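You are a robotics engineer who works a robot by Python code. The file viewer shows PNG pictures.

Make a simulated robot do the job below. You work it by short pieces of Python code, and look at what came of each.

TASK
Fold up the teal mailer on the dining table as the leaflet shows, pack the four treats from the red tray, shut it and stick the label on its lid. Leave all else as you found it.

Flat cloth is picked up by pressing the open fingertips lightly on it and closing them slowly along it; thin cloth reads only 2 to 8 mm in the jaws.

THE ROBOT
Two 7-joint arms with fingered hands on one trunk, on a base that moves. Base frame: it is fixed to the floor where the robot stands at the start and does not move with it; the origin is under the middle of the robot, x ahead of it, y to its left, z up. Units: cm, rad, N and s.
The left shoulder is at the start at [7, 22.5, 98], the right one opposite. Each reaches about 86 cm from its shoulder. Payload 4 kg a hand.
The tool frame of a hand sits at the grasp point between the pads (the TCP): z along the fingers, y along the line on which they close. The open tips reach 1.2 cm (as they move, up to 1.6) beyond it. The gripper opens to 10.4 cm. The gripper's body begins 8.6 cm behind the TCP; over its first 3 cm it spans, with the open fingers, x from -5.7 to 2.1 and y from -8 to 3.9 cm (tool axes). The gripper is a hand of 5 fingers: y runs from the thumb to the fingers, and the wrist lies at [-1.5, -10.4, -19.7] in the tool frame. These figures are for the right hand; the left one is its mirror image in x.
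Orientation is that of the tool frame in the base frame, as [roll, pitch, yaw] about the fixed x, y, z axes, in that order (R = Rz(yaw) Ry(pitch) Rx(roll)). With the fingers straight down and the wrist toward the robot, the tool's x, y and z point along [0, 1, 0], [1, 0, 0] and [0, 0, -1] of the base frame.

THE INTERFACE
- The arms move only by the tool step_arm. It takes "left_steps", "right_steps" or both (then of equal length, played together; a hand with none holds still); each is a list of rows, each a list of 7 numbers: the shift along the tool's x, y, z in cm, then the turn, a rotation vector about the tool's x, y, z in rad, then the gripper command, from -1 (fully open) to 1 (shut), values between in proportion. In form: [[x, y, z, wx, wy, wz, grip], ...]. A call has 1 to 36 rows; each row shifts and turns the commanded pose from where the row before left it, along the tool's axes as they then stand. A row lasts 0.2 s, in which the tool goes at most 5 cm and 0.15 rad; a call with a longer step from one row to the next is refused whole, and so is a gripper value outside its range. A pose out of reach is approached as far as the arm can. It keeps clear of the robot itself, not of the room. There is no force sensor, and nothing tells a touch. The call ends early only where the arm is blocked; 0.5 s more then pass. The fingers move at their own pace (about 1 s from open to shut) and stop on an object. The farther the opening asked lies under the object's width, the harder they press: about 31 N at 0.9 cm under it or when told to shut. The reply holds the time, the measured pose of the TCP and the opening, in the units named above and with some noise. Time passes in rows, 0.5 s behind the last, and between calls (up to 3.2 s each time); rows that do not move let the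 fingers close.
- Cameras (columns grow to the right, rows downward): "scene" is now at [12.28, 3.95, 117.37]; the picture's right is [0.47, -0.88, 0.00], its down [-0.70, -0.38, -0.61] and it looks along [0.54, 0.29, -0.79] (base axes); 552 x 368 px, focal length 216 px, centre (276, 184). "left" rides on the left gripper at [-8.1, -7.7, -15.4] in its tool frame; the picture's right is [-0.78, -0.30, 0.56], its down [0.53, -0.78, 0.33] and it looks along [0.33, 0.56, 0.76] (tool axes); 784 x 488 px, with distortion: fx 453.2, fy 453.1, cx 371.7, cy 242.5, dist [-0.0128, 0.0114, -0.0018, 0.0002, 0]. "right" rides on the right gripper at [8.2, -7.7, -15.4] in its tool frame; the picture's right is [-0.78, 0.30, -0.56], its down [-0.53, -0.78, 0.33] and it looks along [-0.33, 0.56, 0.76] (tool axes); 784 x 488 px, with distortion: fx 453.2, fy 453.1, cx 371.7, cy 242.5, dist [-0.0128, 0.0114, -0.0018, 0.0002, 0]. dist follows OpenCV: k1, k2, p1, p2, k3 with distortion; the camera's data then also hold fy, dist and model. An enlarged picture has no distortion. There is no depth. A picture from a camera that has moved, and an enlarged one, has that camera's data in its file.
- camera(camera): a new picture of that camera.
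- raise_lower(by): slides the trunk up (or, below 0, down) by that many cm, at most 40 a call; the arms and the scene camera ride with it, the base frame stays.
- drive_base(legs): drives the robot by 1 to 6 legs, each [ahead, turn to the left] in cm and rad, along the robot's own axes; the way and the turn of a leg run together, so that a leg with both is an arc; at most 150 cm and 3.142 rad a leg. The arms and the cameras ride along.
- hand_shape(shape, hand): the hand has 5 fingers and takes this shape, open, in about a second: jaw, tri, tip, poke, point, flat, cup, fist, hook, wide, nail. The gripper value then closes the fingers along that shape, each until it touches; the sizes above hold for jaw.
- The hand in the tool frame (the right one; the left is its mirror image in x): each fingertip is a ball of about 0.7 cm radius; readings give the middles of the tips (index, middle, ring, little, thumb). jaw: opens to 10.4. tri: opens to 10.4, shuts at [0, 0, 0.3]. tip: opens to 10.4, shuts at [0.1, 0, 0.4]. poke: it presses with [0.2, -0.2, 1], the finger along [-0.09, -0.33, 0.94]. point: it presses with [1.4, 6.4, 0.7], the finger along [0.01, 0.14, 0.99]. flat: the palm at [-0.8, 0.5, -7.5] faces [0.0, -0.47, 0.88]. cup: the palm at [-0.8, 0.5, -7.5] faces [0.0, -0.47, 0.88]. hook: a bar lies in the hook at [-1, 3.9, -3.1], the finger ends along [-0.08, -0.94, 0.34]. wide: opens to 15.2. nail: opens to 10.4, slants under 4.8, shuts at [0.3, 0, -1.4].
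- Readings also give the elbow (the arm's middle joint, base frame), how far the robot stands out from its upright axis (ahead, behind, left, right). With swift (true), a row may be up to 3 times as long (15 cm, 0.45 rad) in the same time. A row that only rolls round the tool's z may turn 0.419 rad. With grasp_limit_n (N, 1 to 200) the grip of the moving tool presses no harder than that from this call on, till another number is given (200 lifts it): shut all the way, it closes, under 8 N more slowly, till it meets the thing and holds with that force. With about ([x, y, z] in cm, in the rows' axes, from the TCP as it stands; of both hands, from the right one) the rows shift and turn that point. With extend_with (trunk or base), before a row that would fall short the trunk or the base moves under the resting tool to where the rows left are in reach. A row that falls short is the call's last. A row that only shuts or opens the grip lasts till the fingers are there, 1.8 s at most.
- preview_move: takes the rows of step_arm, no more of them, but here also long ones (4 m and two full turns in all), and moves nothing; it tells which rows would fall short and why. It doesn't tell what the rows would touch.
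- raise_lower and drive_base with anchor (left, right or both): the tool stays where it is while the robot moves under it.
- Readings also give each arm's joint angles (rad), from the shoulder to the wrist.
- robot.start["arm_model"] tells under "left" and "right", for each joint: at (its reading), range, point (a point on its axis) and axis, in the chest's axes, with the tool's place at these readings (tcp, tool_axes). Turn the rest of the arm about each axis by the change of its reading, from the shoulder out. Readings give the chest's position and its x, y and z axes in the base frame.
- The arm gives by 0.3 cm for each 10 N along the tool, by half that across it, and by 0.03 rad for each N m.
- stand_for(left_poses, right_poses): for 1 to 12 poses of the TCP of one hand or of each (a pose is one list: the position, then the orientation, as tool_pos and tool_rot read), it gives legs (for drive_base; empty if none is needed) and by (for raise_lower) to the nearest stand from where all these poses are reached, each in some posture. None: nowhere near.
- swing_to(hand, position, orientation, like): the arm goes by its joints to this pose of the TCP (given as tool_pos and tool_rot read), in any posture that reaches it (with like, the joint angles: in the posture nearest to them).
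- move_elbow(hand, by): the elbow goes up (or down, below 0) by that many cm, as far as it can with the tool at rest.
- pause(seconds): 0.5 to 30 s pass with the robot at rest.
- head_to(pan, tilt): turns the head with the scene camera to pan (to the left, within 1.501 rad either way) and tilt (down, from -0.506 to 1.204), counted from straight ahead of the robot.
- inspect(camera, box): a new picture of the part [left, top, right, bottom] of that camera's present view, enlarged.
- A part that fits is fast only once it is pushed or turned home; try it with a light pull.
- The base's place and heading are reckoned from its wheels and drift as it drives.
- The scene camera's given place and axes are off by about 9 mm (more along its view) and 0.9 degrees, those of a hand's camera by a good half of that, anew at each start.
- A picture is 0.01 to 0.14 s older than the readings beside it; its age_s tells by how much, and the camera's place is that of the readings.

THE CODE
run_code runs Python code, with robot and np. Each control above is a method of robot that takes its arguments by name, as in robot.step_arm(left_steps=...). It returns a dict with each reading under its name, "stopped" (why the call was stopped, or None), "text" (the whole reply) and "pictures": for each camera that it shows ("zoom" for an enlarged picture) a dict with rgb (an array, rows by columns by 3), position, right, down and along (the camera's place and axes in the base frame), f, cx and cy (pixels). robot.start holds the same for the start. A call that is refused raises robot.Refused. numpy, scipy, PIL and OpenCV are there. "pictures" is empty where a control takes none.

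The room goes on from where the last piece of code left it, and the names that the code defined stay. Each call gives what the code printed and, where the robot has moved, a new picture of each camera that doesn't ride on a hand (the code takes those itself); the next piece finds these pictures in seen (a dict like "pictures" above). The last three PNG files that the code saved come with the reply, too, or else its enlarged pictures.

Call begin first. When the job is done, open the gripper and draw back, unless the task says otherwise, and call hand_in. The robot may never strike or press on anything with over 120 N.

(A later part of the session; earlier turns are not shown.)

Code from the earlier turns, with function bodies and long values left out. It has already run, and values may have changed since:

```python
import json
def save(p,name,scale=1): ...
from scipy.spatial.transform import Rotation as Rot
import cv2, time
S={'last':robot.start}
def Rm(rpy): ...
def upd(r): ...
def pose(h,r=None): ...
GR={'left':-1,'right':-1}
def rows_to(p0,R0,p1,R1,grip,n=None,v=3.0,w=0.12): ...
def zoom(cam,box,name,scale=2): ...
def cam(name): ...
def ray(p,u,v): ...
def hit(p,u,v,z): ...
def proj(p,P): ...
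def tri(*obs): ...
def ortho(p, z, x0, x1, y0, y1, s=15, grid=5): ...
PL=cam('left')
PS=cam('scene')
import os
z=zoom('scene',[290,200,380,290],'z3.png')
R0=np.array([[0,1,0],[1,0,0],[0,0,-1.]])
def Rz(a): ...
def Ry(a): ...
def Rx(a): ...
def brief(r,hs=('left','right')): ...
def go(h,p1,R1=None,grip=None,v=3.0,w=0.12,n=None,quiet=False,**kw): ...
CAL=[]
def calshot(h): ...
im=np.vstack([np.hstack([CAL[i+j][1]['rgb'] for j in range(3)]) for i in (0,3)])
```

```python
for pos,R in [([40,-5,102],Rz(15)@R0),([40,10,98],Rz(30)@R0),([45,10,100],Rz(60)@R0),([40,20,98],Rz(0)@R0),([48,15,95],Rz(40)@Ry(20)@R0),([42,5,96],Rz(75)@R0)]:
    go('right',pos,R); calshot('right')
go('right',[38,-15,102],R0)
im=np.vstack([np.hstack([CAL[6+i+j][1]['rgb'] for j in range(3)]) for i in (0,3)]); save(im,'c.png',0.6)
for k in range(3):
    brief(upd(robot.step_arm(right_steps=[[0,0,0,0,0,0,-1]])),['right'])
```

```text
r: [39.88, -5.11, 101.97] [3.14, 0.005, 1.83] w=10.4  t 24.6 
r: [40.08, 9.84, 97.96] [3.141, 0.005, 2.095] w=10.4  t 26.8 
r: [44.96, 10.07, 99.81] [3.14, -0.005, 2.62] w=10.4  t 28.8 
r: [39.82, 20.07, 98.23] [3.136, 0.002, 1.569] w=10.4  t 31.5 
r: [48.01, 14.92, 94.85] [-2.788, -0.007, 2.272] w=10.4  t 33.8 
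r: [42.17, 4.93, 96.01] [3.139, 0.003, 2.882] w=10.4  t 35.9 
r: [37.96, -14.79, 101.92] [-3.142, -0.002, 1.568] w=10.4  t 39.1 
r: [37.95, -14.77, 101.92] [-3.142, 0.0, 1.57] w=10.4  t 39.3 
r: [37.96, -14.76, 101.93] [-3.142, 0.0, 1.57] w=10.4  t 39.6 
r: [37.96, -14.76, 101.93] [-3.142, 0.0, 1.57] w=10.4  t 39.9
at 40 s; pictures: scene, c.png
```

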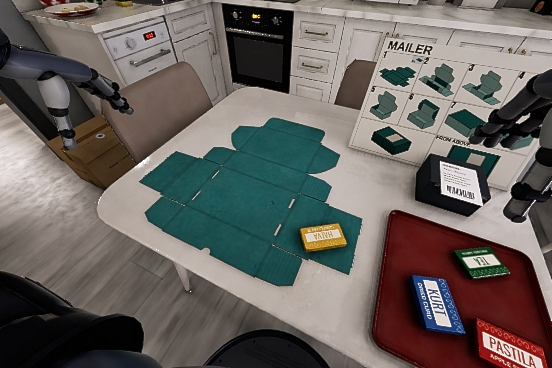

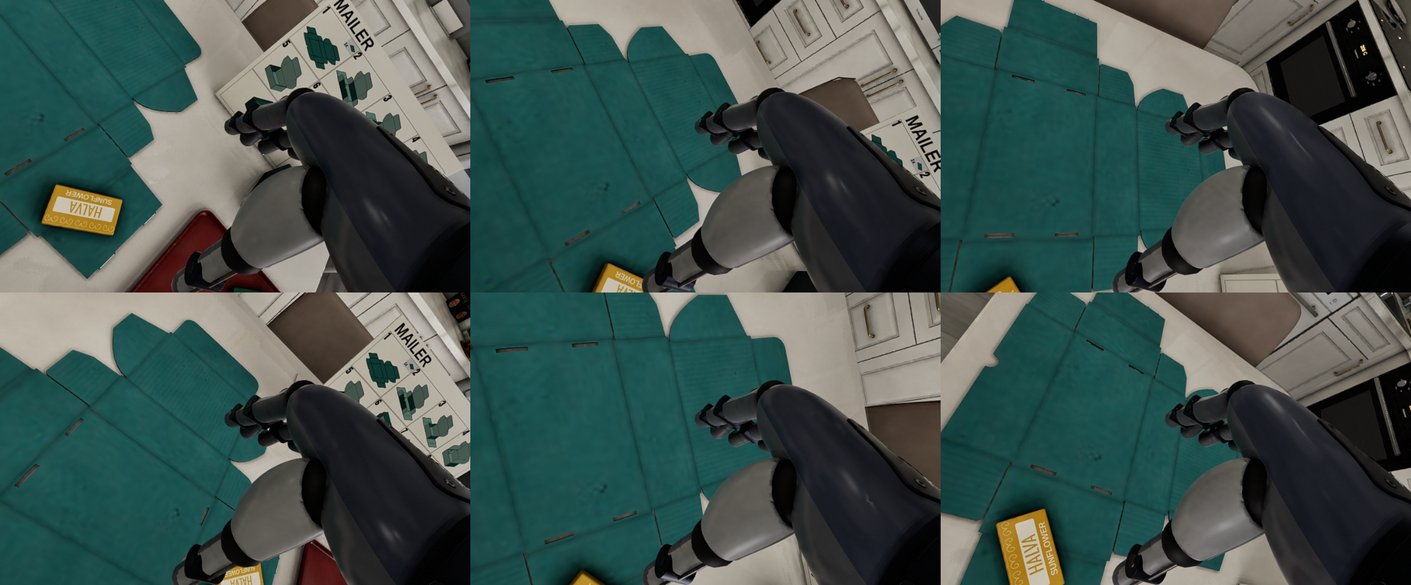

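```python
from scipy.optimize import least_squares
from scipy import ndimage as ndi
for pan,tilt,box in [(0.35,0.85,[150,110,380,290]),(0.7,1.0,[200,60,480,290]),(0.0,0.7,[30,180,290,360]),(0.0,0.7,[230,60,420,220])]:
    upd(robot.head_to(pan=pan,tilt=tilt)); upd(robot.pause(seconds=0.5))
    CAL.append(('scene',robot.inspect(camera='scene',box=box)['pictures']['zoom'],S['last']))
def teal(rgb):
    a=rgb.astype(float); return (a[...,1]-a[...,0])/(a[...,1]+a[...,0]+10)
slots0=np.array([[45.3,31.9,76.5],[37.5,32.6,76.5],[43.2,10.1,76.5],[35.4,10.8,76.5]])
OBS=[]
for i,(h,p,rd) in enumerate(CAL):
    t=teal(p['rgb']); m=t<0.25
    lab,n=ndi.label(m); 
    cands=[]
    for k,sl in enumerate(ndi.find_objects(lab)):
        a=(lab[sl]==k+1).sum()
        if 12<a<700 and sl[0].start>0 and sl[1].start>0 and sl[0].stop<m.shape[0] and sl[1].stop<m.shape[1]:
            cy,cx=ndi.center_of_mass(lab==k+1); cands.append((cx,cy,a))
    for j,s in enumerate(slots0):
        best=None
        for cx,cy,a in cands:
            d=np.linalg.norm(hit(p,cx,cy,76.5)-s)
            if d<1.8 and (best is None or a>best[2]): best=(cx,cy,a,d)
        if best: OBS.append((i,j,best[0],best[1]))
print(len(OBS),[(o[0],o[1]) for o in OBS])
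for j in range(4):
    for hh in ('left','right'):
        X,e=tri(*[(CAL[i][1],u,v) for i,jj,u,v in OBS if jj==j and CAL[i][0]==hh]); print(j,hh,X,np.array(e))
```

```text
45 [(0, 0), (0, 1), (1, 0), (1, 1), (1, 2), (1, 3), (2, 0), (2, 1), (2, 2), (2, 3), (3, 0), (3, 1), (3, 2), (4, 0), (4, 1), (4, 2), (4, 3), (5, 0), (5, 1), (5, 2), (5, 3), (7, 0), (7, 1), (7, 2), (8, 0), (8, 1), (8, 2), (8, 3), (10, 0), (11, 0), (11, 1), (11, 2), (11, 3), (12, 0), (12, 1), (12, 2), (12, 3), (13, 0), (13, 1), (13, 2), (13, 3), (14, 0), (14, 1), (14, 2), (14, 3)]
0 left [47.17 31.7  74.09] [0.41 0.17 0.23 0.14 0.31 0.24]
0 right [47.15 32.04 75.58] [0.24 0.09 0.08 0.23]
1 left [39.05 32.55 74.15] [0.41 0.16 0.22 0.23 0.35 0.26]
1 right [38.6  31.87 76.89] [0.48 0.47 0.94]
2 left [44.89  8.67 73.84] [0.23 0.14 0.13 0.38 0.4 ]
2 right [45.06  9.48 75.49] [0.26 0.08 0.21]
3 left [36.6   9.58 73.94] [0.24 0.19 0.33 0.21]
3 right [37.02 10.34 74.65] [0.03 0.03]
at 47 s; pictures: scene, 071_zoom.png, 074_zoom.png, 077_zoom.png
```

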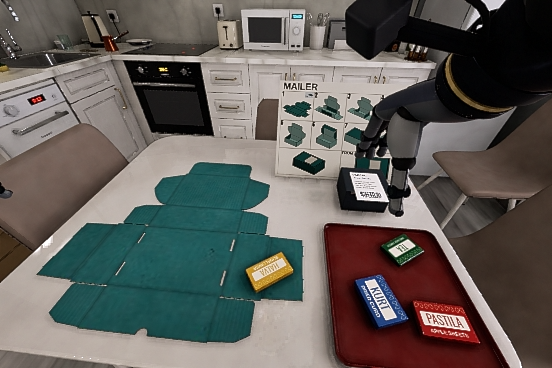

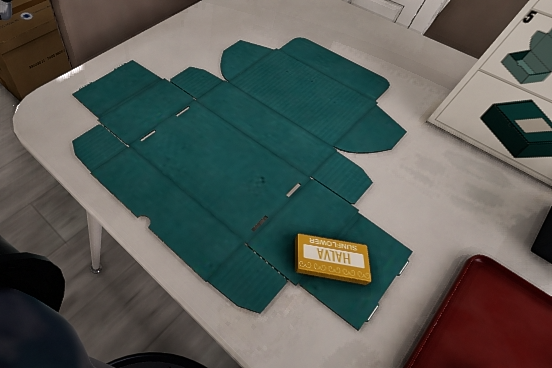

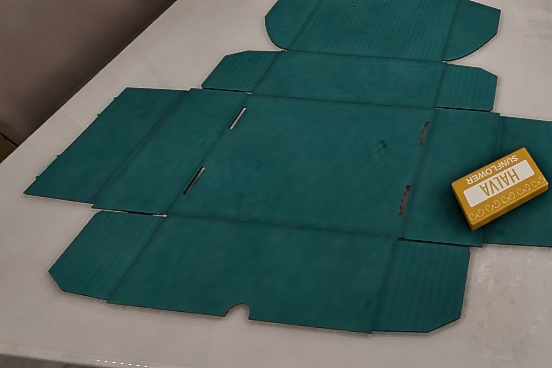

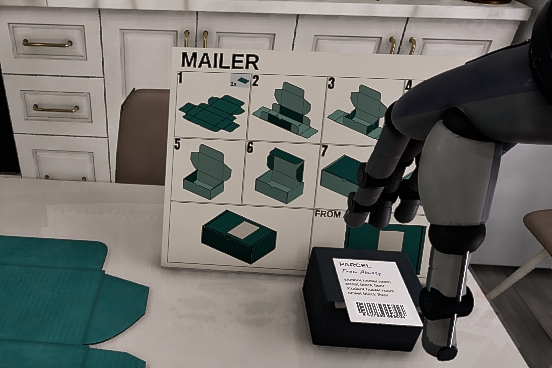

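```python
OFF={'left':np.zeros(6),'right':np.zeros(6),'scene':np.zeros(6)}
def corr(p,h,off=None):
    off=OFF[h] if off is None else off
    R=np.stack([p['right'],p['down'],p['along']],1).astype(float)
    U,_,Vt=np.linalg.svd(R);R=U@Vt
    q=dict(p); q['position']=np.array(p['position'])+R@off[:3]
    R=R@Rot.from_rotvec(off[3:]).as_matrix(); q['right'],q['down'],q['along']=R.T
    return q
# redo slots with better guess
slots0=np.array([[47.1,32,75],[39,32.7,75],[45,9.3,75],[36.8,10.1,75]])
OBS=[]
for i,(h,p,rd) in enumerate(CAL):
    t=teal(p['rgb']); m=t<0.25
    lab,n=ndi.label(m); cands=[]
    for k,sl in enumerate(ndi.find_objects(lab)):
        a=(lab[sl]==k+1).sum()
        if 25<a<700 and sl[0].start>0 and sl[1].start>0 and sl[0].stop<m.shape[0] and sl[1].stop<m.shape[1]:
            cy,cx=ndi.center_of_mass(lab==k+1); cands.append((cx,cy,a))
    for j,s in enumerate(slots0):
        best=None
        for cx,cy,a in cands:
            d=np.linalg.norm(hit(p,cx,cy,75)-s)
            if d<1.8 and (best is None or a>best[2]): best=(cx,cy,a,d)
        if best: OBS.append((i,j,best[0],best[1]))
sift=cv2.SIFT_create(contrastThreshold=0.02)
F=[]
for h,p,rd in CAL:
    g=cv2.cvtColor(p['rgb'],cv2.COLOR_RGB2GRAY); F.append(sift.detectAndCompute(g,None))
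M=[]
bf=cv2.BFMatcher()
for a in range(len(CAL)):
    for b in range(a+1,len(CAL)):
        ms=[m for m,n in bf.knnMatch(F[a][1],F[b][1],k=2) if m.distance<0.7*n.distance]
        for m in ms:
            ua=F[a][0][m.queryIdx].pt; ub=F[b][0][m.trainIdx].pt
            if np.hypot(ua[0]-ub[0],ua[1]-ub[1])<4: continue
            oa,da=ray(CAL[a][1],*ua); ob,db=ray(CAL[b][1],*ub)
            if np.linalg.norm(oa-ob)<6: continue
            X,e=tri((CAL[a][1],*ua),(CAL[b][1],*ub))
            if (X-oa)@da>20 and (X-ob)@db>20 and e[0]/np.linalg.norm(X-oa)<0.02 and np.linalg.norm(X-oa)<350: M.append((a,b,ua,ub))
print(len(OBS),len(M))
def camR(p): return np.stack([p['right'],p['down'],p['along']],1)
def locray(p,u): return camR(p).T@ray(p,*u)[1]
MA=np.array([m[0] for m in M]);MB=np.array([m[1] for m in M])
LA=np.array([locray(CAL[m[0]][1],m[2]) for m in M]);LB=np.array([locray(CAL[m[1]][1],m[3]) for m in M])
def res(x,full=False):
    off={'left':x[:6],'right':x[6:12],'scene':x[12:18]}
    P=np.c_[x[18:26].reshape(4,2),np.full(4,x[26])]
    C=[corr(p,h,off[h]) for h,p,_ in CAL]
    r1=np.concatenate([proj(C[i],P[j])[0]-[u,v] for i,j,u,v in OBS])
    Rs=np.array([camR(c) for c in C]);Os=np.array([c['position'] for c in C])
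    da=np.einsum('nij,nj->ni',Rs[MA],LA);db=np.einsum('nij,nj->ni',Rs[MB],LB);t=Os[MB]-Os[MA];t/=np.linalg.norm(t,axis=1)[:,None]
    na=np.cross(t,da);nb=np.cross(t,db)
    r2=450*np.einsum('ni,ni->n',na,db)/np.sqrt((na**2).sum(1)+(nb**2).sum(1))
    pri=np.concatenate([np.r_[x[k:k+3]/0.5,x[k+3:k+6]/0.009] for k in (0,6,12)])*0.7
    if full: return r1,r2
    return np.r_[r1,0.5*r2,pri]
x0=np.r_[np.zeros(18),slots0[:,:2].ravel(),75]
sol=least_squares(res,x0,loss='soft_l1',f_scale=1.0,x_scale=np.r_[[1,1,1,.02,.02,.02]*3,np.ones(9)])
x=sol.x; r1,r2=res(x,True)
np.set_printoptions(precision=3)
print(x[:18].reshape(3,6),x[18:],np.median(abs(r1)),np.median(abs(r2)))
OFF={'left':x[:6],'right':x[6:12],'scene':x[12:18]}
np.set_printoptions(precision=2)
print(r1.reshape(-1,2).T)
```

```text
54 1907
[[-0.503 -0.118 -0.276  0.004 -0.008 -0.006]
 [ 0.408  0.226 -0.157 -0.008 -0.003  0.007]
 [ 0.817 -0.266 -0.159  0.008  0.013  0.001]] [47.478 31.78  39.483 32.568 45.22   9.028 37.145  9.816 75.261] 0.483008716974922 0.4125555650588284
[[-0.5  -0.71 -1.13 -1.6  -1.39 -0.76  0.21  0.17  0.61  2.22  0.26  0.42  2.02 -0.61 -0.96 -1.13 -0.92 -0.44 -1.67  3.15  0.39 -0.19  0.01 -1.92 -1.85 -1.19
  -1.58  0.24 -0.84  0.89  1.28  0.77  1.42  0.9  -0.16  0.69  0.31  0.45 -0.22 -6.7  -0.09 -0.49  0.11 -0.16  0.1   0.41 -0.21 -0.08 -0.28 -0.08  0.22 -0.17
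   0.9   1.06]
 [ 0.15 -0.41  1.13  0.7   0.97  0.85 -0.5  -0.63 -0.58 -1.15 -0.29  0.4  -0.94  1.26  0.95  1.27  1.   -0.86 -0.97 -2.19 -1.38 -0.54 -0.52  0.08  0.03 -0.13
   0.24  0.48  0.49  0.16  0.65  0.25 -0.45  0.82  0.19  0.47 -0.3   0.1   0.06 -3.32 -0.37 -0.09 -0.18  0.02 -0.05 -0.04  0.11  0.14  0.08  0.15  0.05  0.67
  -0.06 -0.02]]
at 47 s; pictures: none, as the robot has not moved
```

```python
def cam(name):
    r=robot.camera(camera=name); return corr(r['pictures'][name],name)
def zoom(c,box,name=None,scale=2):
    r=robot.inspect(camera=c,box=[int(b) for b in box]); z=corr(r['pictures']['zoom'],c)
    if name: save(z,name,scale)
    return z
upd(robot.head_to(pan=0.5,tilt=0.85))
ZS=zoom('scene',[165,95,400,290])
o=ortho(ZS,75.2,22,82,-12,54,s=17); save(o,'o.png')
CC=[corr(p,h) for h,p,_ in CAL]
# overlay edges of hand views
o2=o.copy()
for i,col in [(0,(255,0,0)),(6,(255,0,255)),(3,(255,128,0)),(5,(255,255,255)),(11,(0,255,255))]:
    oo=ortho(CC[i],75.2,22,82,-12,54,s=17,grid=0); m=(teal(oo)>0.25).astype(np.uint8)
    e=m-cv2.erode(m,np.ones((3,3),np.uint8)); 
    ok=cv2.erode((cv2.dilate((oo[...,0]>110).astype(np.uint8),np.ones((13,13),np.uint8))),np.ones((1,1),np.uint8))
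    o2[(e>0)&(ok>0)]=col
save(o2,'o2.png')
```

```text
at 48 s; pictures: scene, o.png, o2.png
```

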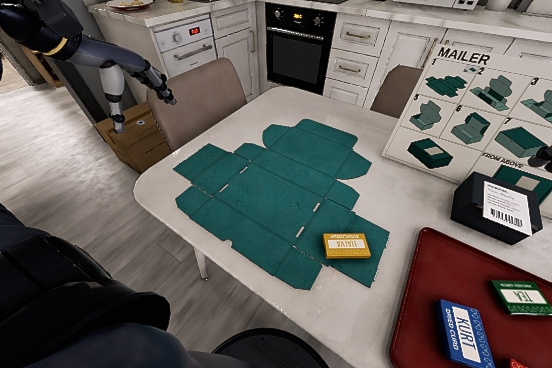

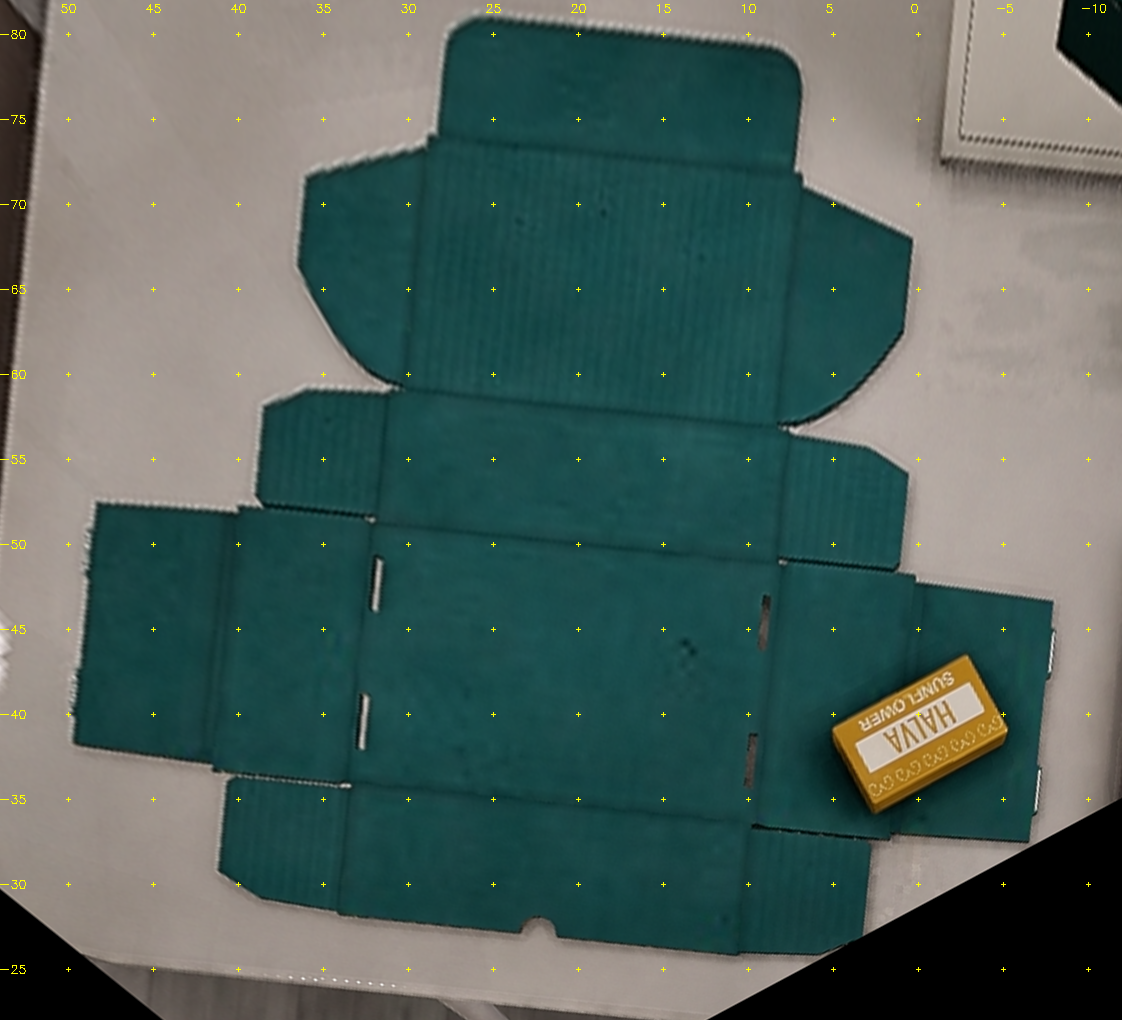

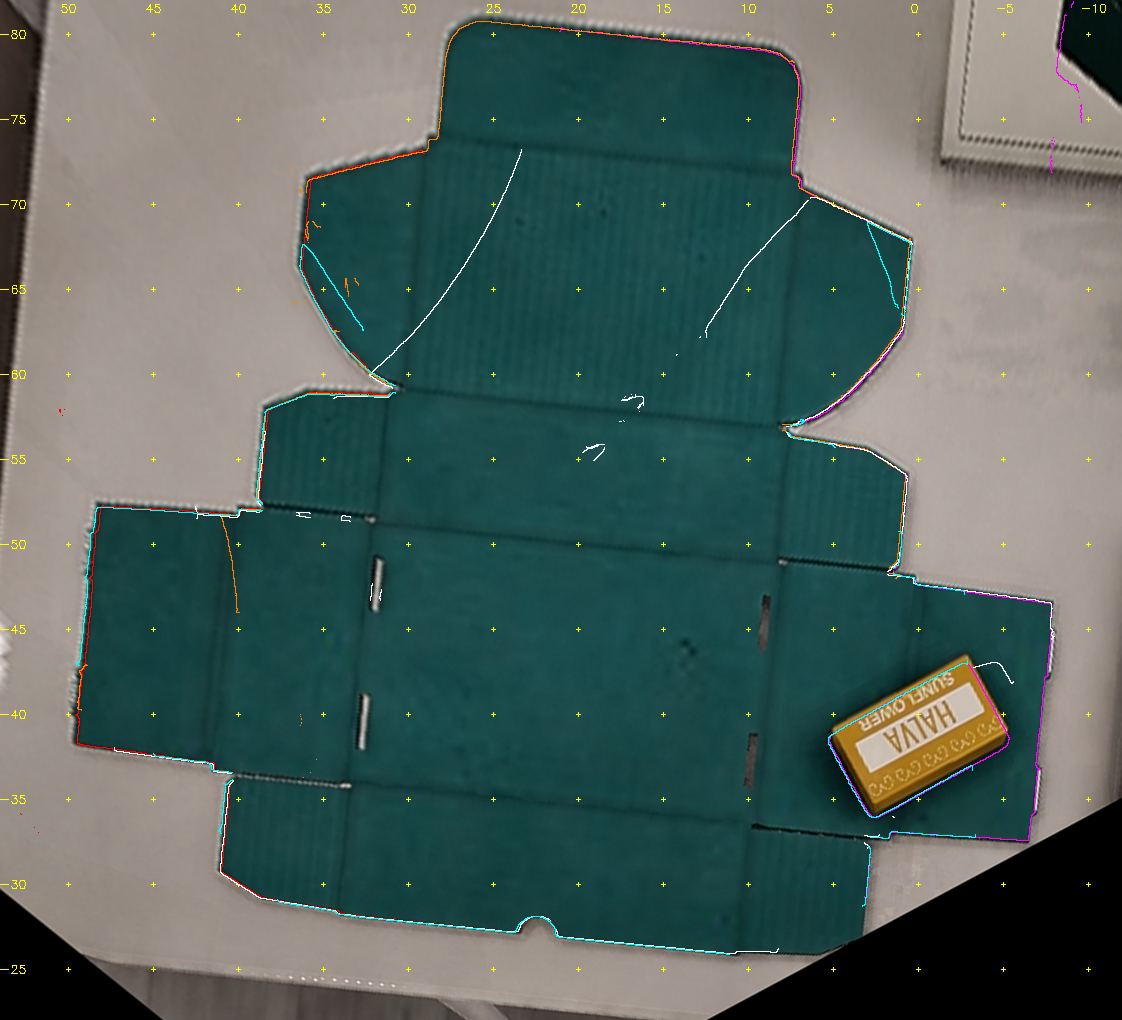

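```python
go('right',[38,-25,104],Rz(30)@R0)
upd(robot.head_to(pan=-0.3,tilt=0.95))
ZT=zoom('scene',[110,60,420,300])
PR=cam('right')
a=ortho(ZT,77.0,17,72,-48,10,s=14); b=ortho(CC[6],77.0,17,72,-48,10,s=14)
save(np.hstack([a,b]),'o.png')
```

```text
r: [37.99, -25.24, 104.13] [3.139, -0.001, 2.095] w=10.4  t 49.4
at 51 s; pictures: scene, o.png
```

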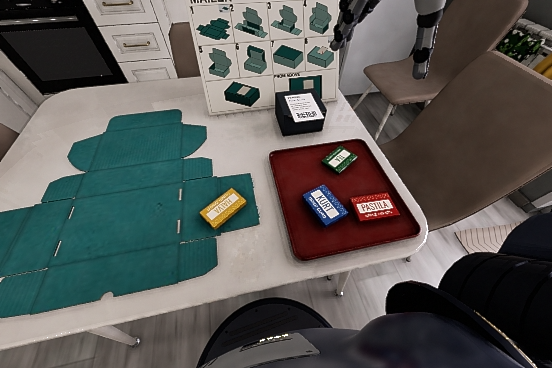

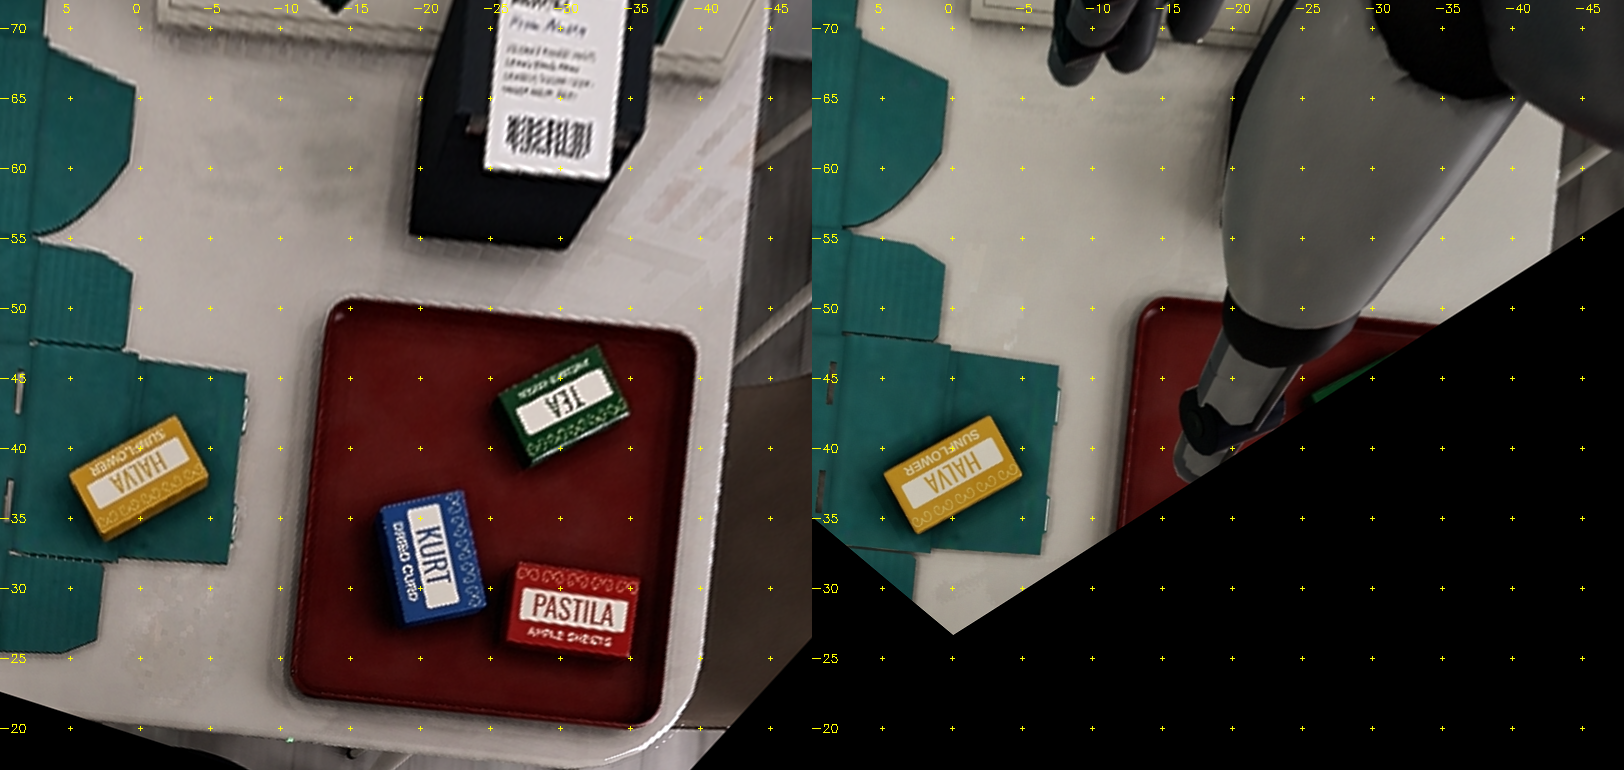

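```python
go('right',[44,2,103],Rz(80)@R0)
upd(robot.head_to(pan=-0.1,tilt=0.2))
TIPS={}
ims=[]
for sh in ['jaw','tri','tip','nail','poke','point','flat','hook']:
    upd(robot.hand_shape(shape=sh,hand='right'))
    for g in ([-1,-0.5,0,0.3,0.6,0.85,1] if sh in('jaw','tri','tip','nail','hook') else [-1,1]):
        r=upd(robot.step_arm(right_steps=[[0,0,0,0,0,0,g]]*2))
        TIPS[sh,g]=np.array(r['right_fingertips'])
        print(sh,g,r['right_gripper_width'],r['right_fingertips'])
        if (g==0.3 and sh in('jaw','tri','tip','nail','hook')) or (g==-1 and sh in('poke','point','flat')):
            z=zoom('scene',[210,95,440,290]); ims.append(z['rgb'][:,70:480].copy()); cv2.putText(ims[-1],sh,(5,20),0,0.7,(255,255,0),2)
upd(robot.hand_shape(shape='jaw',hand='right')); GR['right']=-1
save(np.vstack([np.hstack(ims[:4]),np.hstack(ims[4:])]),'c.png')
```

```text
r: [43.95, 2.25, 102.96] [-3.136, -0.003, 2.97] w=10.4  t 53.3 
jaw -1 10.4 [[0.62, 5.73, 0.34], [-1.14, 5.89, 0.36], [-2.81, 5.94, -0.01], [-4.37, 5.69, -1.88], [0.01, -5.93, 0.22]]
jaw -0.5 7.87 [[0.6, 4.53, 0.37], [-1.19, 4.61, 0.37], [-2.7, 4.7, -0.01], [-4.24, 4.67, -1.38], [-0.01, -4.66, 0.31]]
jaw 0 5.07 [[0.62, 3.33, 0.33], [-1.11, 3.23, 0.39], [-2.73, 3.36, -0.02], [-4.18, 3.61, -1.22], [0.02, -3.3, 0.34]]
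jaw 0.3 3.59 [[0.6, 2.5, 0.37], [-1.09, 2.6, 0.37], [-2.67, 2.6, 0.0], [-4.1, 2.78, -1.24], [0.05, -2.58, 0.24]]
jaw 0.6 2.0 [[0.56, 1.73, 0.39], [-1.09, 1.66, 0.36], [-2.68, 1.81, 0.03], [-4.31, 2.05, -1.25], [0.0, -1.64, 0.21]]
jaw 0.85 0.85 [[0.61, 1.1, 0.36], [-1.13, 1.11, 0.29], [-2.68, 1.2, 0.0], [-4.37, 1.41, -1.16], [-0.02, -1.18, 0.34]]
jaw 1 0.02 [[0.76, 0.34, 0.38], [-1.02, 0.41, 0.29], [-2.73, 0.35, 0.11], [-4.15, 0.61, -1.24], [-0.1, 0.24, 0.04]]
tri -1 9.77 [[1.02, 5.83, 0.28], [-0.93, 5.94, 0.38], [-2.49, -0.74, -5.58], [-3.74, -0.77, -6.18], [0.0, -5.84, 0.08]]
tri -0.5 7.94 [[0.74, 4.49, 0.49], [-0.89, 4.47, 0.45], [-2.49, -0.74, -5.58], [-3.66, -0.79, -6.26], [0.05, -4.32, 0.38]]
tri 0 5.09 [[0.97, 3.27, 0.45], [-0.89, 3.3, 0.32], [-2.54, -0.7, -5.55], [-3.69, -0.84, -6.08], [-0.02, -3.39, 0.26]]
tri 0.3 3.74 [[0.95, 2.49, 0.39], [-0.98, 2.57, 0.46], [-2.54, -0.7, -5.55], [-3.57, -0.83, -6.21], [-0.02, -2.65, 0.29]]
tri 0.6 2.05 [[0.75, 1.73, 0.46], [-0.95, 1.76, 0.41], [-2.54, -0.7, -5.55], [-3.57, -0.83, -6.21], [0.03, -1.86, 0.36]]
tri 0.85 0.67 [[0.83, 0.97, 0.38], [-0.86, 1.11, 0.37], [-2.54, -0.7, -5.55], [-3.75, -0.87, -6.12], [0.01, -1.18, 0.31]]
tri 1 0.04 [[1.03, 0.31, 0.24], [-0.88, 0.14, 0.29], [-2.52, -0.7, -5.89], [-3.63, -0.77, -6.51], [0.09, 0.31, 0.14]]
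tip -1 9.87 [[0.0, 5.86, 0.16], [-0.89, -0.45, -4.75], [-2.51, -0.79, -5.5], [-3.7, -0.83, -6.24], [0.03, -5.87, 0.15]]
tip -0.5 8.01 [[-0.05, 4.46, 0.38], [-0.89, -0.45, -4.75], [-2.51, -0.79, -5.5], [-3.57, -0.79, -6.16], [-0.01, -4.66, 0.32]]
tip 0 5.07 [[-0.03, 3.28, 0.39], [-0.89, -0.45, -4.75], [-2.52, -0.69, -5.51], [-3.71, -0.8, -6.15], [-0.03, -3.44, 0.3]]
tip 0.3 3.33 [[-0.03, 2.5, 0.44], [-0.89, -0.45, -4.75], [-2.51, -0.75, -5.51], [-3.58, -0.77, -6.11], [0.04, -2.56, 0.26]]
tip 0.6 1.7 [[0.06, 1.67, 0.45], [-0.89, -0.45, -4.75], [-2.51, -0.75, -5.51], [-3.63, -0.86, -6.13], [0.06, -1.91, 0.28]]
tip 0.85 0.73 [[0.12, 1.1, 0.33], [-0.89, -0.45, -4.75], [-2.53, -0.73, -5.67], [-3.63, -0.86, -6.13], [0.02, -1.15, 0.31]]
tip 1 0.0 [[0.1, 0.3, 0.38], [-0.88, -0.4, -5.08], [-2.44, -0.69, -6.03], [-3.62, -0.84, -6.62], [-0.45, -0.27, 0.09]]
nail -1 9.64 [[-0.07, 5.71, 0.26], [-0.9, -0.46, -4.69], [-2.51, -0.71, -5.54], [-3.77, -0.82, -6.22], [0.01, -5.96, 0.22]]
nail -0.5 7.96 [[0.09, 4.57, 0.53], [-0.9, -0.46, -4.69], [-2.51, -0.71, -5.54], [-3.77, -0.82, -6.22], [0.04, -4.56, 0.32]]
nail 0 4.23 [[0.13, 2.56, -1.22], [-0.91, -0.34, -4.96], [-2.46, -0.69, -5.88], [-3.59, -0.85, -6.47], [0.12, -2.77, -0.86]]
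nail 0.3 3.68 [[0.24, 2.54, -1.45], [-0.76, -0.41, -4.72], [-2.53, -0.77, -5.62], [-3.6, -0.8, -6.16], [0.21, -2.58, -1.47]]
nail 0.6 1.99 [[0.23, 1.81, -1.49], [-0.86, -0.4, -4.63], [-2.49, -0.67, -5.41], [-3.6, -0.8, -6.16], [0.18, -1.84, -1.49]]
nail 0.85 0.78 [[0.32, 1.04, -1.38], [-0.88, -0.36, -4.81], [-2.43, -0.74, -5.69], [-3.6, -0.8, -6.16], [0.28, -1.24, -1.52]]
nail 1 0.0 [[0.48, 0.28, -1.46], [-0.83, -0.39, -4.97], [-2.5, -0.72, -5.77], [-3.62, -0.8, -6.4], [0.22, -0.55, -1.48]]
poke -1 0.0 [[0.17, 0.1, 0.38], [-0.76, -0.23, -4.71], [-2.51, -0.7, -5.49], [-3.6, -0.83, -6.11], [0.58, -0.24, -4.16]]
poke 1 0.0 [[0.17, 0.1, 0.38], [-0.76, -0.23, -4.71], [-2.51, -0.7, -5.49], [-3.6, -0.83, -6.11], [0.58, -0.24, -4.16]]
point -1 0.0 [[1.37, 5.98, 0.18], [-1.01, -0.71, -5.69], [-2.51, -1.0, -6.28], [-3.69, -1.04, -6.68], [1.8, 3.13, -2.7]]
point 1 0.0 [[1.41, 6.3, 0.0], [-1.01, -0.71, -5.69], [-2.51, -1.0, -6.28], [-3.69, -1.04, -6.68], [1.8, 3.13, -2.7]]
flat -1 0.0 [[1.22, 9.69, -2.48], [-1.09, 10.59, -1.97], [-3.25, 9.87, -2.35], [-5.57, 7.4, -3.56], [4.13, 5.62, -4.65]]
flat 1 0.0 [[1.22, 9.69, -2.48], [-1.09, 10.59, -1.97], [-3.25, 9.87, -2.35], [-5.57, 7.4, -3.56], [4.13, 5.62, -4.65]]
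hook -1 4.03 [[0.83, 3.29, -1.58], [-1.03, 3.73, -1.06], [-2.83, 3.03, -1.59], [-4.68, 2.23, -3.0], [5.02, 4.85, -4.09]]
hook -0.5 3.0 [[0.79, 1.93, -2.41], [-1.07, 2.29, -1.82], [-2.74, 1.8, -2.29], [-4.51, 0.99, -3.68], [4.89, 4.94, -4.13]]
hook 0 2.05 [[0.65, 1.01, -3.3], [-1.05, 1.15, -2.75], [-2.71, 0.76, -3.27], [-4.44, 0.45, -4.28], [4.33, 5.22, -4.27]]
hook 0.3 1.4 [[0.64, 0.77, -3.93], [-1.01, 0.96, -3.51], [-2.71, 0.52, -3.99], [-4.42, 0.21, -5.12], [4.79, 4.92, -4.18]]
hook 0.6 0.98 [[0.76, 0.46, -4.49], [-1.01, 0.65, -4.21], [-2.71, 0.44, -4.48], [-4.34, 0.21, -5.3], [3.93, 5.31, -4.41]]
hook 0.85 0.51 [[0.67, 0.41, -5.14], [-0.9, 0.48, -4.9], [-2.67, 0.25, -5.12], [-4.4, -0.05, -5.77], [4.05, 5.33, -4.29]]
hook 1 0.13 [[0.82, 0.35, -5.81], [-1.03, 0.43, -5.61], [-2.67, 0.23, -5.75], [-4.39, -0.05, -5.97], [3.86, 5.33, -4.32]]
at 112 s; pictures: scene, c.png
```

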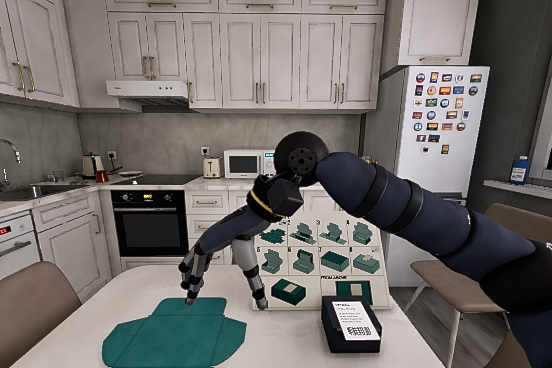

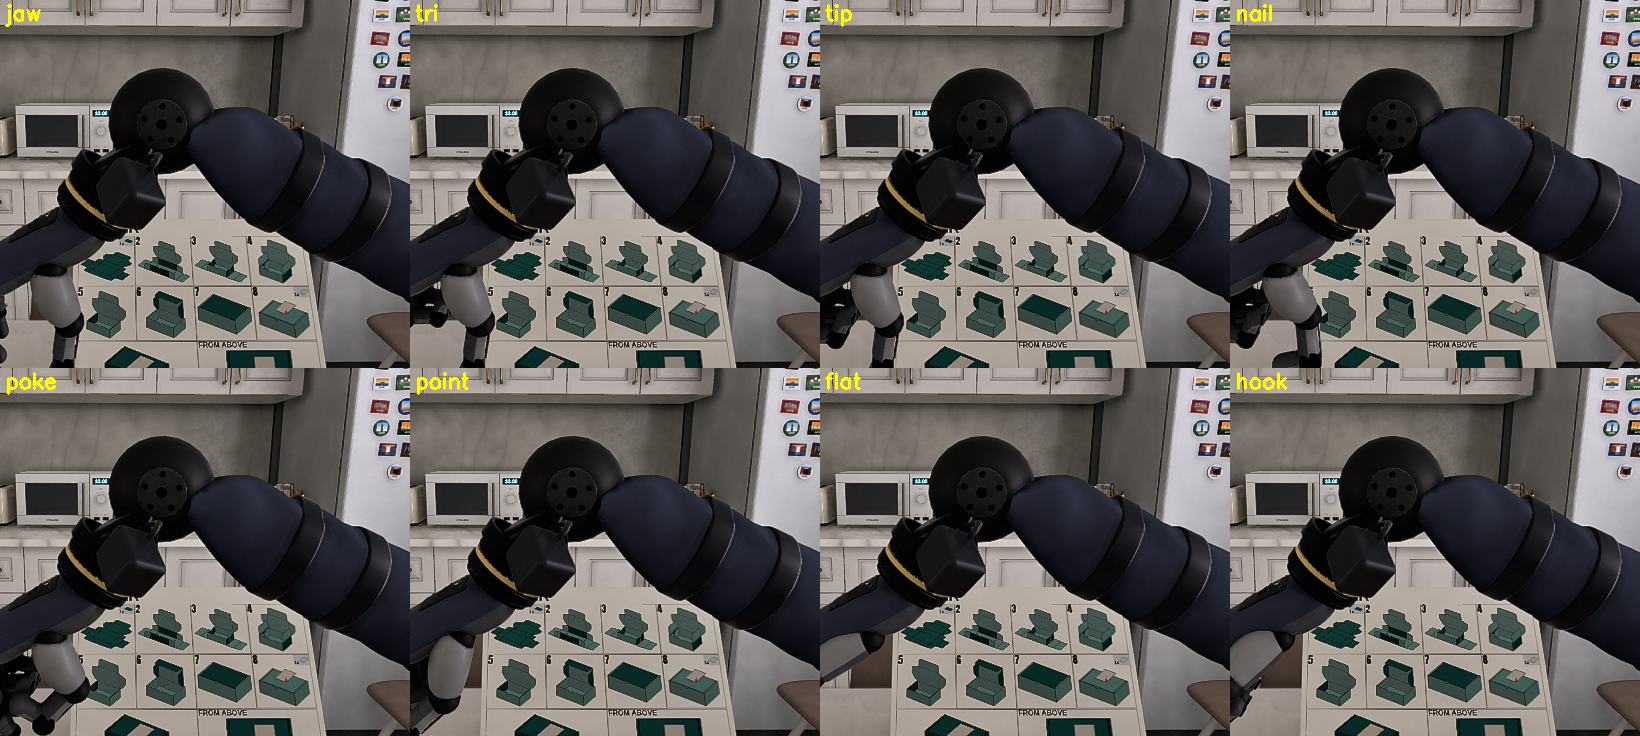

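```python
def boxaround(c,P,m=0):
    p=cam(c); uv=proj(p,P); H,W=p['rgb'].shape[:2]
    b=[uv[:,0].min()-m,uv[:,1].min()-m,uv[:,0].max()+m,uv[:,1].max()+m]
    return [int(max(0,b[0])),int(max(0,b[1])),int(min(W,b[2])),int(min(H,b[3]))]
def planeview(p,O,ex,ey,a0,a1,b0,b1,s=20,grid=2):
    # picture of the plane O + a*ex + b*ey ; a to the right, b upward
    W=int((a1-a0)*s);H=int((b1-b0)*s)
    A,B=np.meshgrid(a0+(np.arange(W)+.5)/s,b1-(np.arange(H)+.5)/s)
    P=O+A.ravel()[:,None]*ex+B.ravel()[:,None]*ey
    uv=proj(p,P).reshape(H,W,2).astype(np.float32)
    im=cv2.remap(np.ascontiguousarray(p['rgb']),uv[...,0],uv[...,1],cv2.INTER_CUBIC)
    if grid:
        for b in np.arange(np.ceil(b0/grid)*grid,b1,grid):
            r=int((b1-b)*s); cv2.putText(im,f'{b:g}',(2,r+4),0,0.4,(255,255,0),1)
            for a in np.arange(np.ceil(a0/grid)*grid,a1,grid): cv2.drawMarker(im,(int((a-a0)*s),r),(255,255,0),cv2.MARKER_CROSS,4)
        for a in np.arange(np.ceil(a0/grid)*grid,a1,grid): cv2.putText(im,f'{a:g}',(int((a-a0)*s)-6,12),0,0.4,(255,255,0),1)
    return im
def gam(im,g=0.6): return (255*(im/255.)**g).astype(np.uint8)
go('right',[50,2,112],Rz(90)@R0)
ims=[]
for sh,g in [('jaw',-1),('jaw',0.85),('tip',0.6),('nail',0.6),('poke',-1),('point',-1),('flat',-1),('hook',-1)]:
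    upd(robot.hand_shape(shape=sh,hand='right'))
    r=upd(robot.step_arm(right_steps=[[0,0,0,0,0,0,g]]*2))
    p,R=pose('right')
    z=zoom('scene',boxaround('scene',[p+R@[0,13,3],p+R@[0,-9,-15]]))
    ims.append(gam(planeview(z,p,-R[:,1],-R[:,2],-12,8,-2.5,15,s=20))); cv2.putText(ims[-1],sh,(25,40),0,0.7,(255,0,0),2)
upd(robot.hand_shape(shape='jaw',hand='right')); GR['right']=-1
save(np.vstack([np.hstack(ims[:4]),np.hstack(ims[4:])]),'c.png')
```

```text
r: [50.14, 2.0, 112.17] [3.139, 0.003, -3.141] w=10.1  t 113.4
at 133 s; pictures: scene, c.png
```

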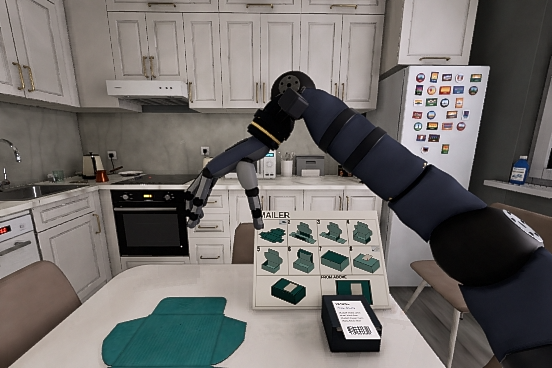

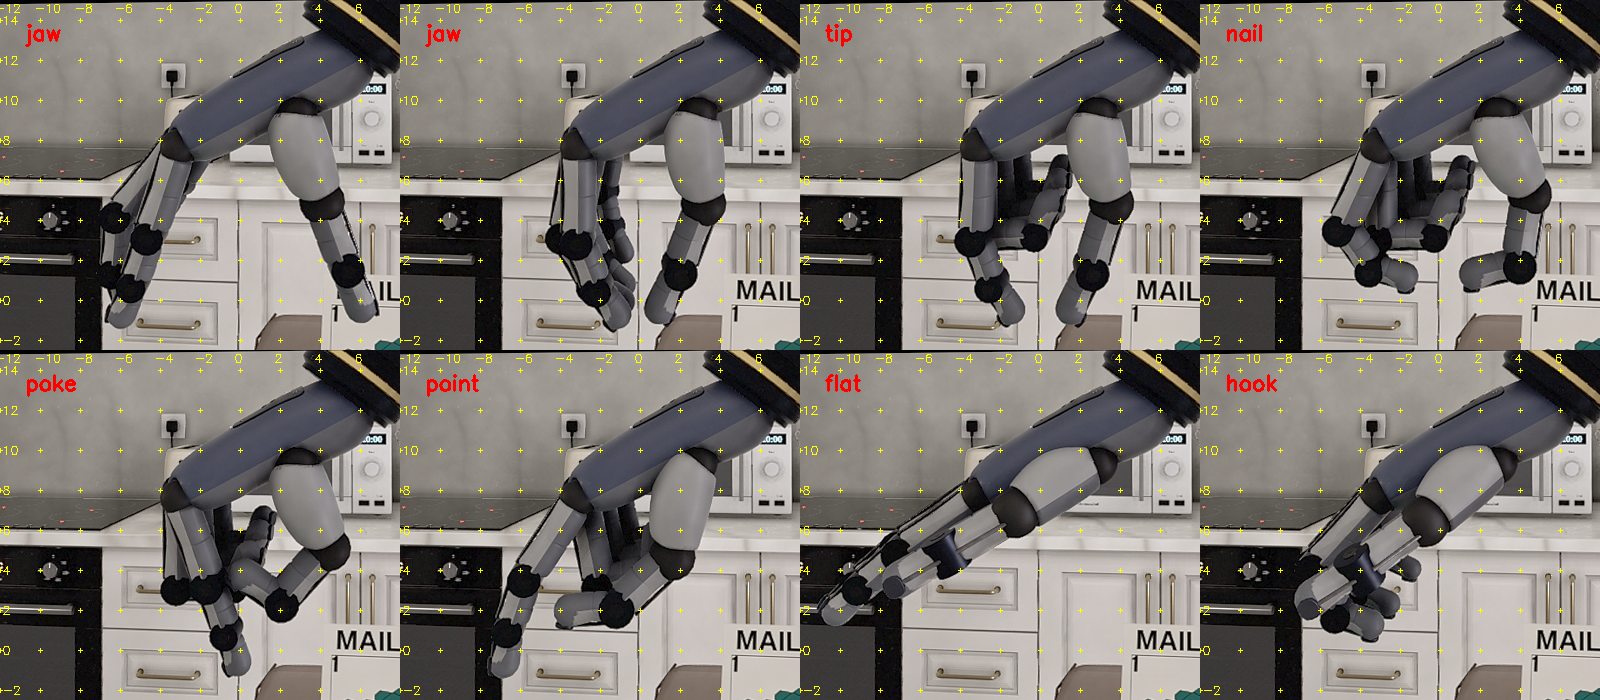

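```python
def head(pan,tilt): return upd(robot.head_to(pan=pan,tilt=tilt))
def shape(h,s):
    GR[h]=-1; return upd(robot.hand_shape(shape=s,hand=h))
def grip(h,g,n=2,**kw):
    GR[h]=g; r=upd(robot.step_arm(**{h+'_steps':[[0,0,0,0,0,0,g]]*n},**kw)); return r
def tips(h,r=None):
    r=r or S['last']; p,R=pose(h,r); return p+np.array(r[h+'_fingertips'])@R.T
head(0.1,0.95)
Rh=Rz(25.5)@R0
go('right',[40,0,95],Rh)
shape('right','tri')
go('right',[38.5,-0.1,81],Rh,grip=-0.45)
go('right',[38.5,-0.1,80],Rh)
print(tips('right'))
save(cam('right'),'r.png')
```

```text
r: [40.04, -0.04, 94.91] [3.134, -0.005, 2.011] w=10.3  t 137.3 
r: [38.11, -0.17, 80.95] [-3.135, 0.003, 2.022] w=7.65  t 139.7 
r: [38.67, -0.2, 79.93] [-3.138, 0.006, 2.013] w=7.65  t 140.3 
[[42.26  2.5  79.51]
 [43.07  0.88 79.49]
 [39.14 -2.64 85.53]
 [39.63 -3.99 86.2 ]
 [34.59 -2.13 79.7 ]]
at 140 s; pictures: scene, r.png
```

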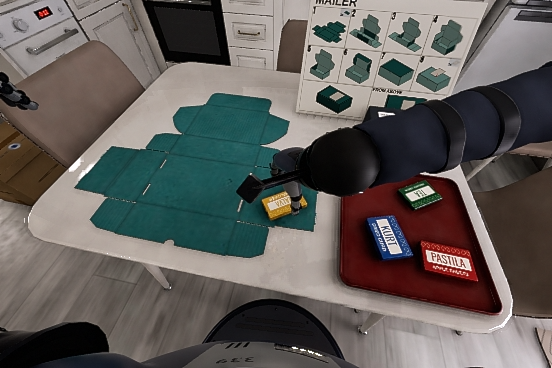

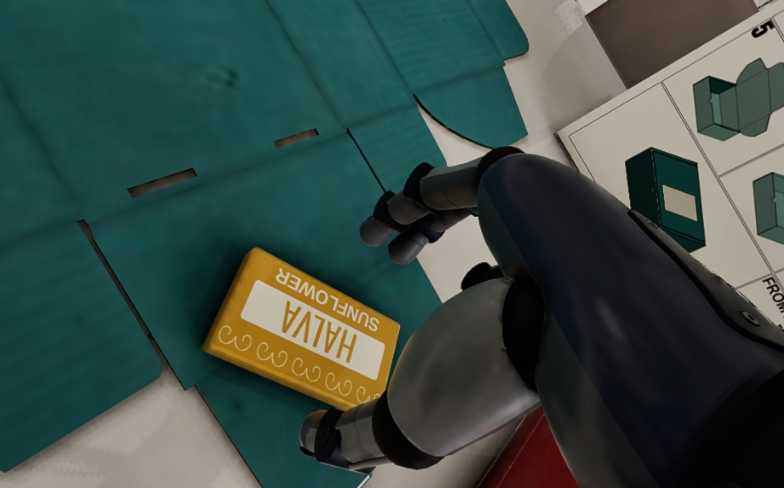

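```python
for row in ([0,0,0,0,0,0,-0.45],[0,0,-100,0,0,0,-0.45],[100,0,0,0,0,0,-0.45]):
    r=robot.preview_move(right_steps=[row]); print(r['text']); print([k for k in r])
print(tips('right'), pose('right'))
```

```text
every row is in reach
right fingertips at the last pose, as now bent (base frame): [[42.2, 2.5, 79.6], [43.1, 0.9, 79.6], [39.1, -2.7, 85.6], [39.5, -3.9, 86.2], [34.6, -2.1, 79.7]]
['stopped', 'text', 'every row is in reach', 'right fingertips at the last pose, as now bent (base frame)', 'pictures']
right hand would fall short: row 1 (row 1: joint 6 at its end (1 is at the shoulder); short by 44.2 cm and 0.0 rad; the last pose is in reach with the trunk moved by 45.0 cm; with extend_with the robot looks for a place from which the rows are in reach)
right fingertips at the last pose, as now bent (base frame): [[42.2, 2.7, 179.6], [43.1, 1.1, 179.6], [39.1, -2.5, 185.6], [39.5, -3.7, 186.2], [34.6, -1.9, 179.7]]
['stopped', 'text', 'right hand would fall short', 'right fingertips at the last pose, as now bent (base frame)', 'pictures']
right hand would fall short: row 1 (row 1: the arm would meet the robot's body; short by 74.9 cm and 0.0 rad; no clear posture reaches the last pose from here; with extend_with the robot looks for a place from which the rows are in reach)
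right fingertips at the last pose, as now bent (base frame): [[-0.6, 92.9, 79.4], [0.3, 91.3, 79.4], [-3.8, 87.6, 85.4], [-3.3, 86.5, 86.0], [-8.3, 88.2, 79.5]]
['stopped', 'text', 'right hand would fall short', 'right fingertips at the last pose, as now bent (base frame)', 'pictures']
[[42.26  2.5  79.51]
 [43.07  0.88 79.49]
 [39.14 -2.64 85.53]
 [39.63 -3.99 86.2 ]
 [34.59 -2.13 79.7 ]] (array([38.67, -0.2 , 79.93]), array([[-0.43,  0.9 , -0.  ],
       [ 0.9 ,  0.43, -0.01],
       [-0.01, -0.  , -1.  ]]))
at 140 s; pictures: scene
```

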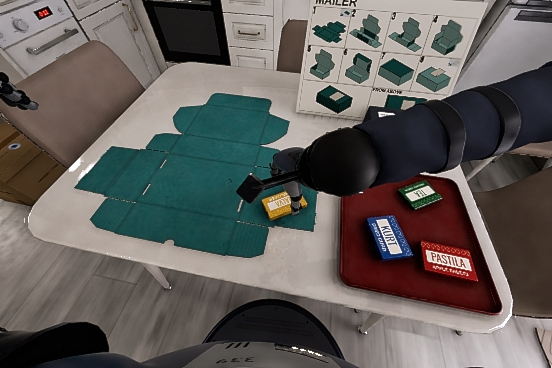

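```python
CMD={}
def sync(h):
    key=h+' fingertips at the last pose, as now bent (base frame)'
    def q(d): 
        v=robot.preview_move(**{h+'_steps':[list(d)+[0,0,0,GR[h]]]})[key]
        return np.array(v if not isinstance(v,str) else json.loads(v))
    t0=q([0,0,0]); ex=(q([100,0,0])-t0).mean(0)/100; ey=(q([0,100,0])-t0).mean(0)/100
    R=np.stack([ex,ey,np.cross(ex,ey)],1); U,_,Vt=np.linalg.svd(R);R=U@Vt
    ft=np.array(S['last'][h+'_fingertips'])
    CMD[h]=(t0.mean(0)-R@ft.mean(0),R); return CMD[h]
t=time.time(); 
for h in ('left','right'):
    c=sync(h); p,R=pose(h); print(h,c[0],p,Rot.from_matrix(c[1].T@R).as_rotvec()*1000)
print(time.time()-t)
def mkrows(h,way,v=3.0,w=0.12):
    # way: list of (pos,R,grip[,n]) ; returns rows and the pose after each
    p,R=CMD[h]; g=GR[h]; rows=[]
    for wp in way:
        p1=p if wp[0] is None else np.array(wp[0],float); R1=R if wp[1] is None else wp[1]
        if len(wp)>2 and wp[2] is not None: g=wp[2]
        rows+=rows_to(p,R,p1,R1,g,n=wp[3] if len(wp)>3 else None,v=v,w=w); p,R=p1,R1
    return rows
def adv(h,rows):
    p,R=CMD[h]
    for r in rows:
        p=p+R@np.array(r[:3]); R=R@Rot.from_rotvec(r[3:6]).as_matrix()
    CMD[h]=(p,R); GR[h]=rows[-1][6]
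def play(L=None,Rr=None,quiet=False,**kw):
    d={k:v for k,v in (('left',L),('right',Rr)) if v}
    n=max(len(v) for v in d.values())
    for h in d: d[h]=d[h]+[[0,0,0,0,0,0,d[h][-1][6]]]*(n-len(d[h]))
    for i in range(0,n,36):
        r=upd(robot.step_arm(**{h+'_steps':d[h][i:i+36] for h in d},**kw))
        for h in d: adv(h,d[h][i:i+36])
        bad=r['stopped'] or 'short' in r['text']
        if bad:
            print('!!',r['stopped'],[l for l in r['text'].split('\n') if 'short' in l or 'block' in l])
            for h in ('left','right'): sync(h)
            break
    if not quiet or bad:
        for h in d:
            p,R=pose(h); print(h[0],p,'err',p-CMD[h][0],'rot',np.degrees(Rot.from_matrix(R@CMD[h][1].T).as_rotvec()).round(1),'w',r[h+'_gripper_width'],'t',r['time_s'])
    r['bad']=bool(bad)
    return r
def path(h,way,v=3.0,w=0.12,**kw):
    rows=mkrows(h,way,v,w)
    return play(L=rows,**kw) if h=='left' else play(Rr=rows,**kw)
def go(h,p1,R1=None,grip=None,v=3.0,w=0.12,n=None,**kw):
    return path(h,[(p1,R1,grip,n)],v,w,**kw)
go('right',[38.5,-0.1,76.75],Rh,v=1.2)
r=grip('right',1,grasp_limit_n=12); brief(r,['right']); print(tips('right'))
go('right',[38.5,-0.1,84],v=1.5)
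save(cam('right'),'r.png')
```

```text
left [34.96 43.1  95.96] [35.06 43.13 96.03] [-1.81  3.21  1.78]
right [38.64 -0.17 79.99] [38.67 -0.2  79.93] [ 3.6  -4.    0.61]
5.064017295837402
r [38.47 -0.07 76.83] err [-0.03  0.03  0.08] rot [ 0.1 -0.  -0.1] w 7.65 t 141.4
r: [38.45, -0.06, 76.82] [3.14, -0.002, 2.014] w=4.43  t 143.3 
[[40.52  1.91 76.46]
 [41.37  0.44 76.47]
 [38.88 -2.62 82.7 ]
 [39.33 -3.66 83.29]
 [35.45 -1.5  76.48]]
r [38.56 -0.04 83.98] err [ 0.06  0.06 -0.02] rot [ 0.2 -0.1 -0.1] w 4.37 t 144.8
at 145 s; pictures: scene, r.png
```

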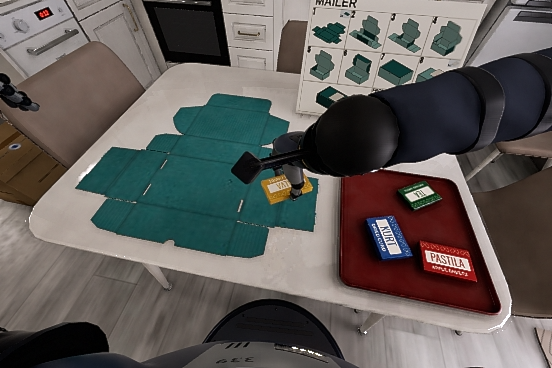

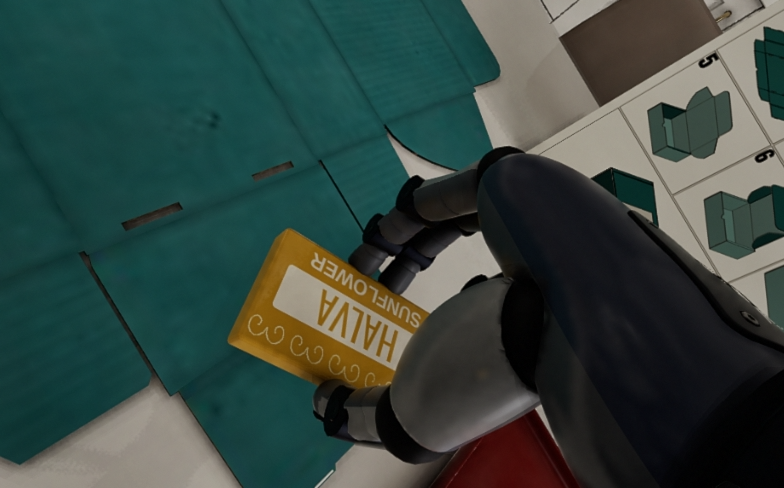

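```python
Rt=Rz(-5)@R0
path('right',[([43.3,-19.4,84],Rt),([43.3,-19.4,79],Rt)])
go('right',[43.3,-19.4,76.95],v=0.8)
grip('right',-0.35)
go('right',[43.3,-19.4,88],v=2.5)
save(cam('right'),'r.png')
```

```text
r [ 43.5  -19.46  79.05] err [ 0.2  -0.06  0.05] rot [-0.1 -0.  -0.1] w 4.36 t 147.1
r [ 43.32 -19.49  76.94] err [ 0.02 -0.09 -0.01] rot [ 0.1 -0.  -0.3] w 4.36 t 148.1
r [ 43.22 -19.55  88.  ] err [-0.08 -0.15 -0.  ] rot [ 0.   0.1 -0. ] w 7.06 t 151.3
at 151 s; pictures: scene, r.png
```

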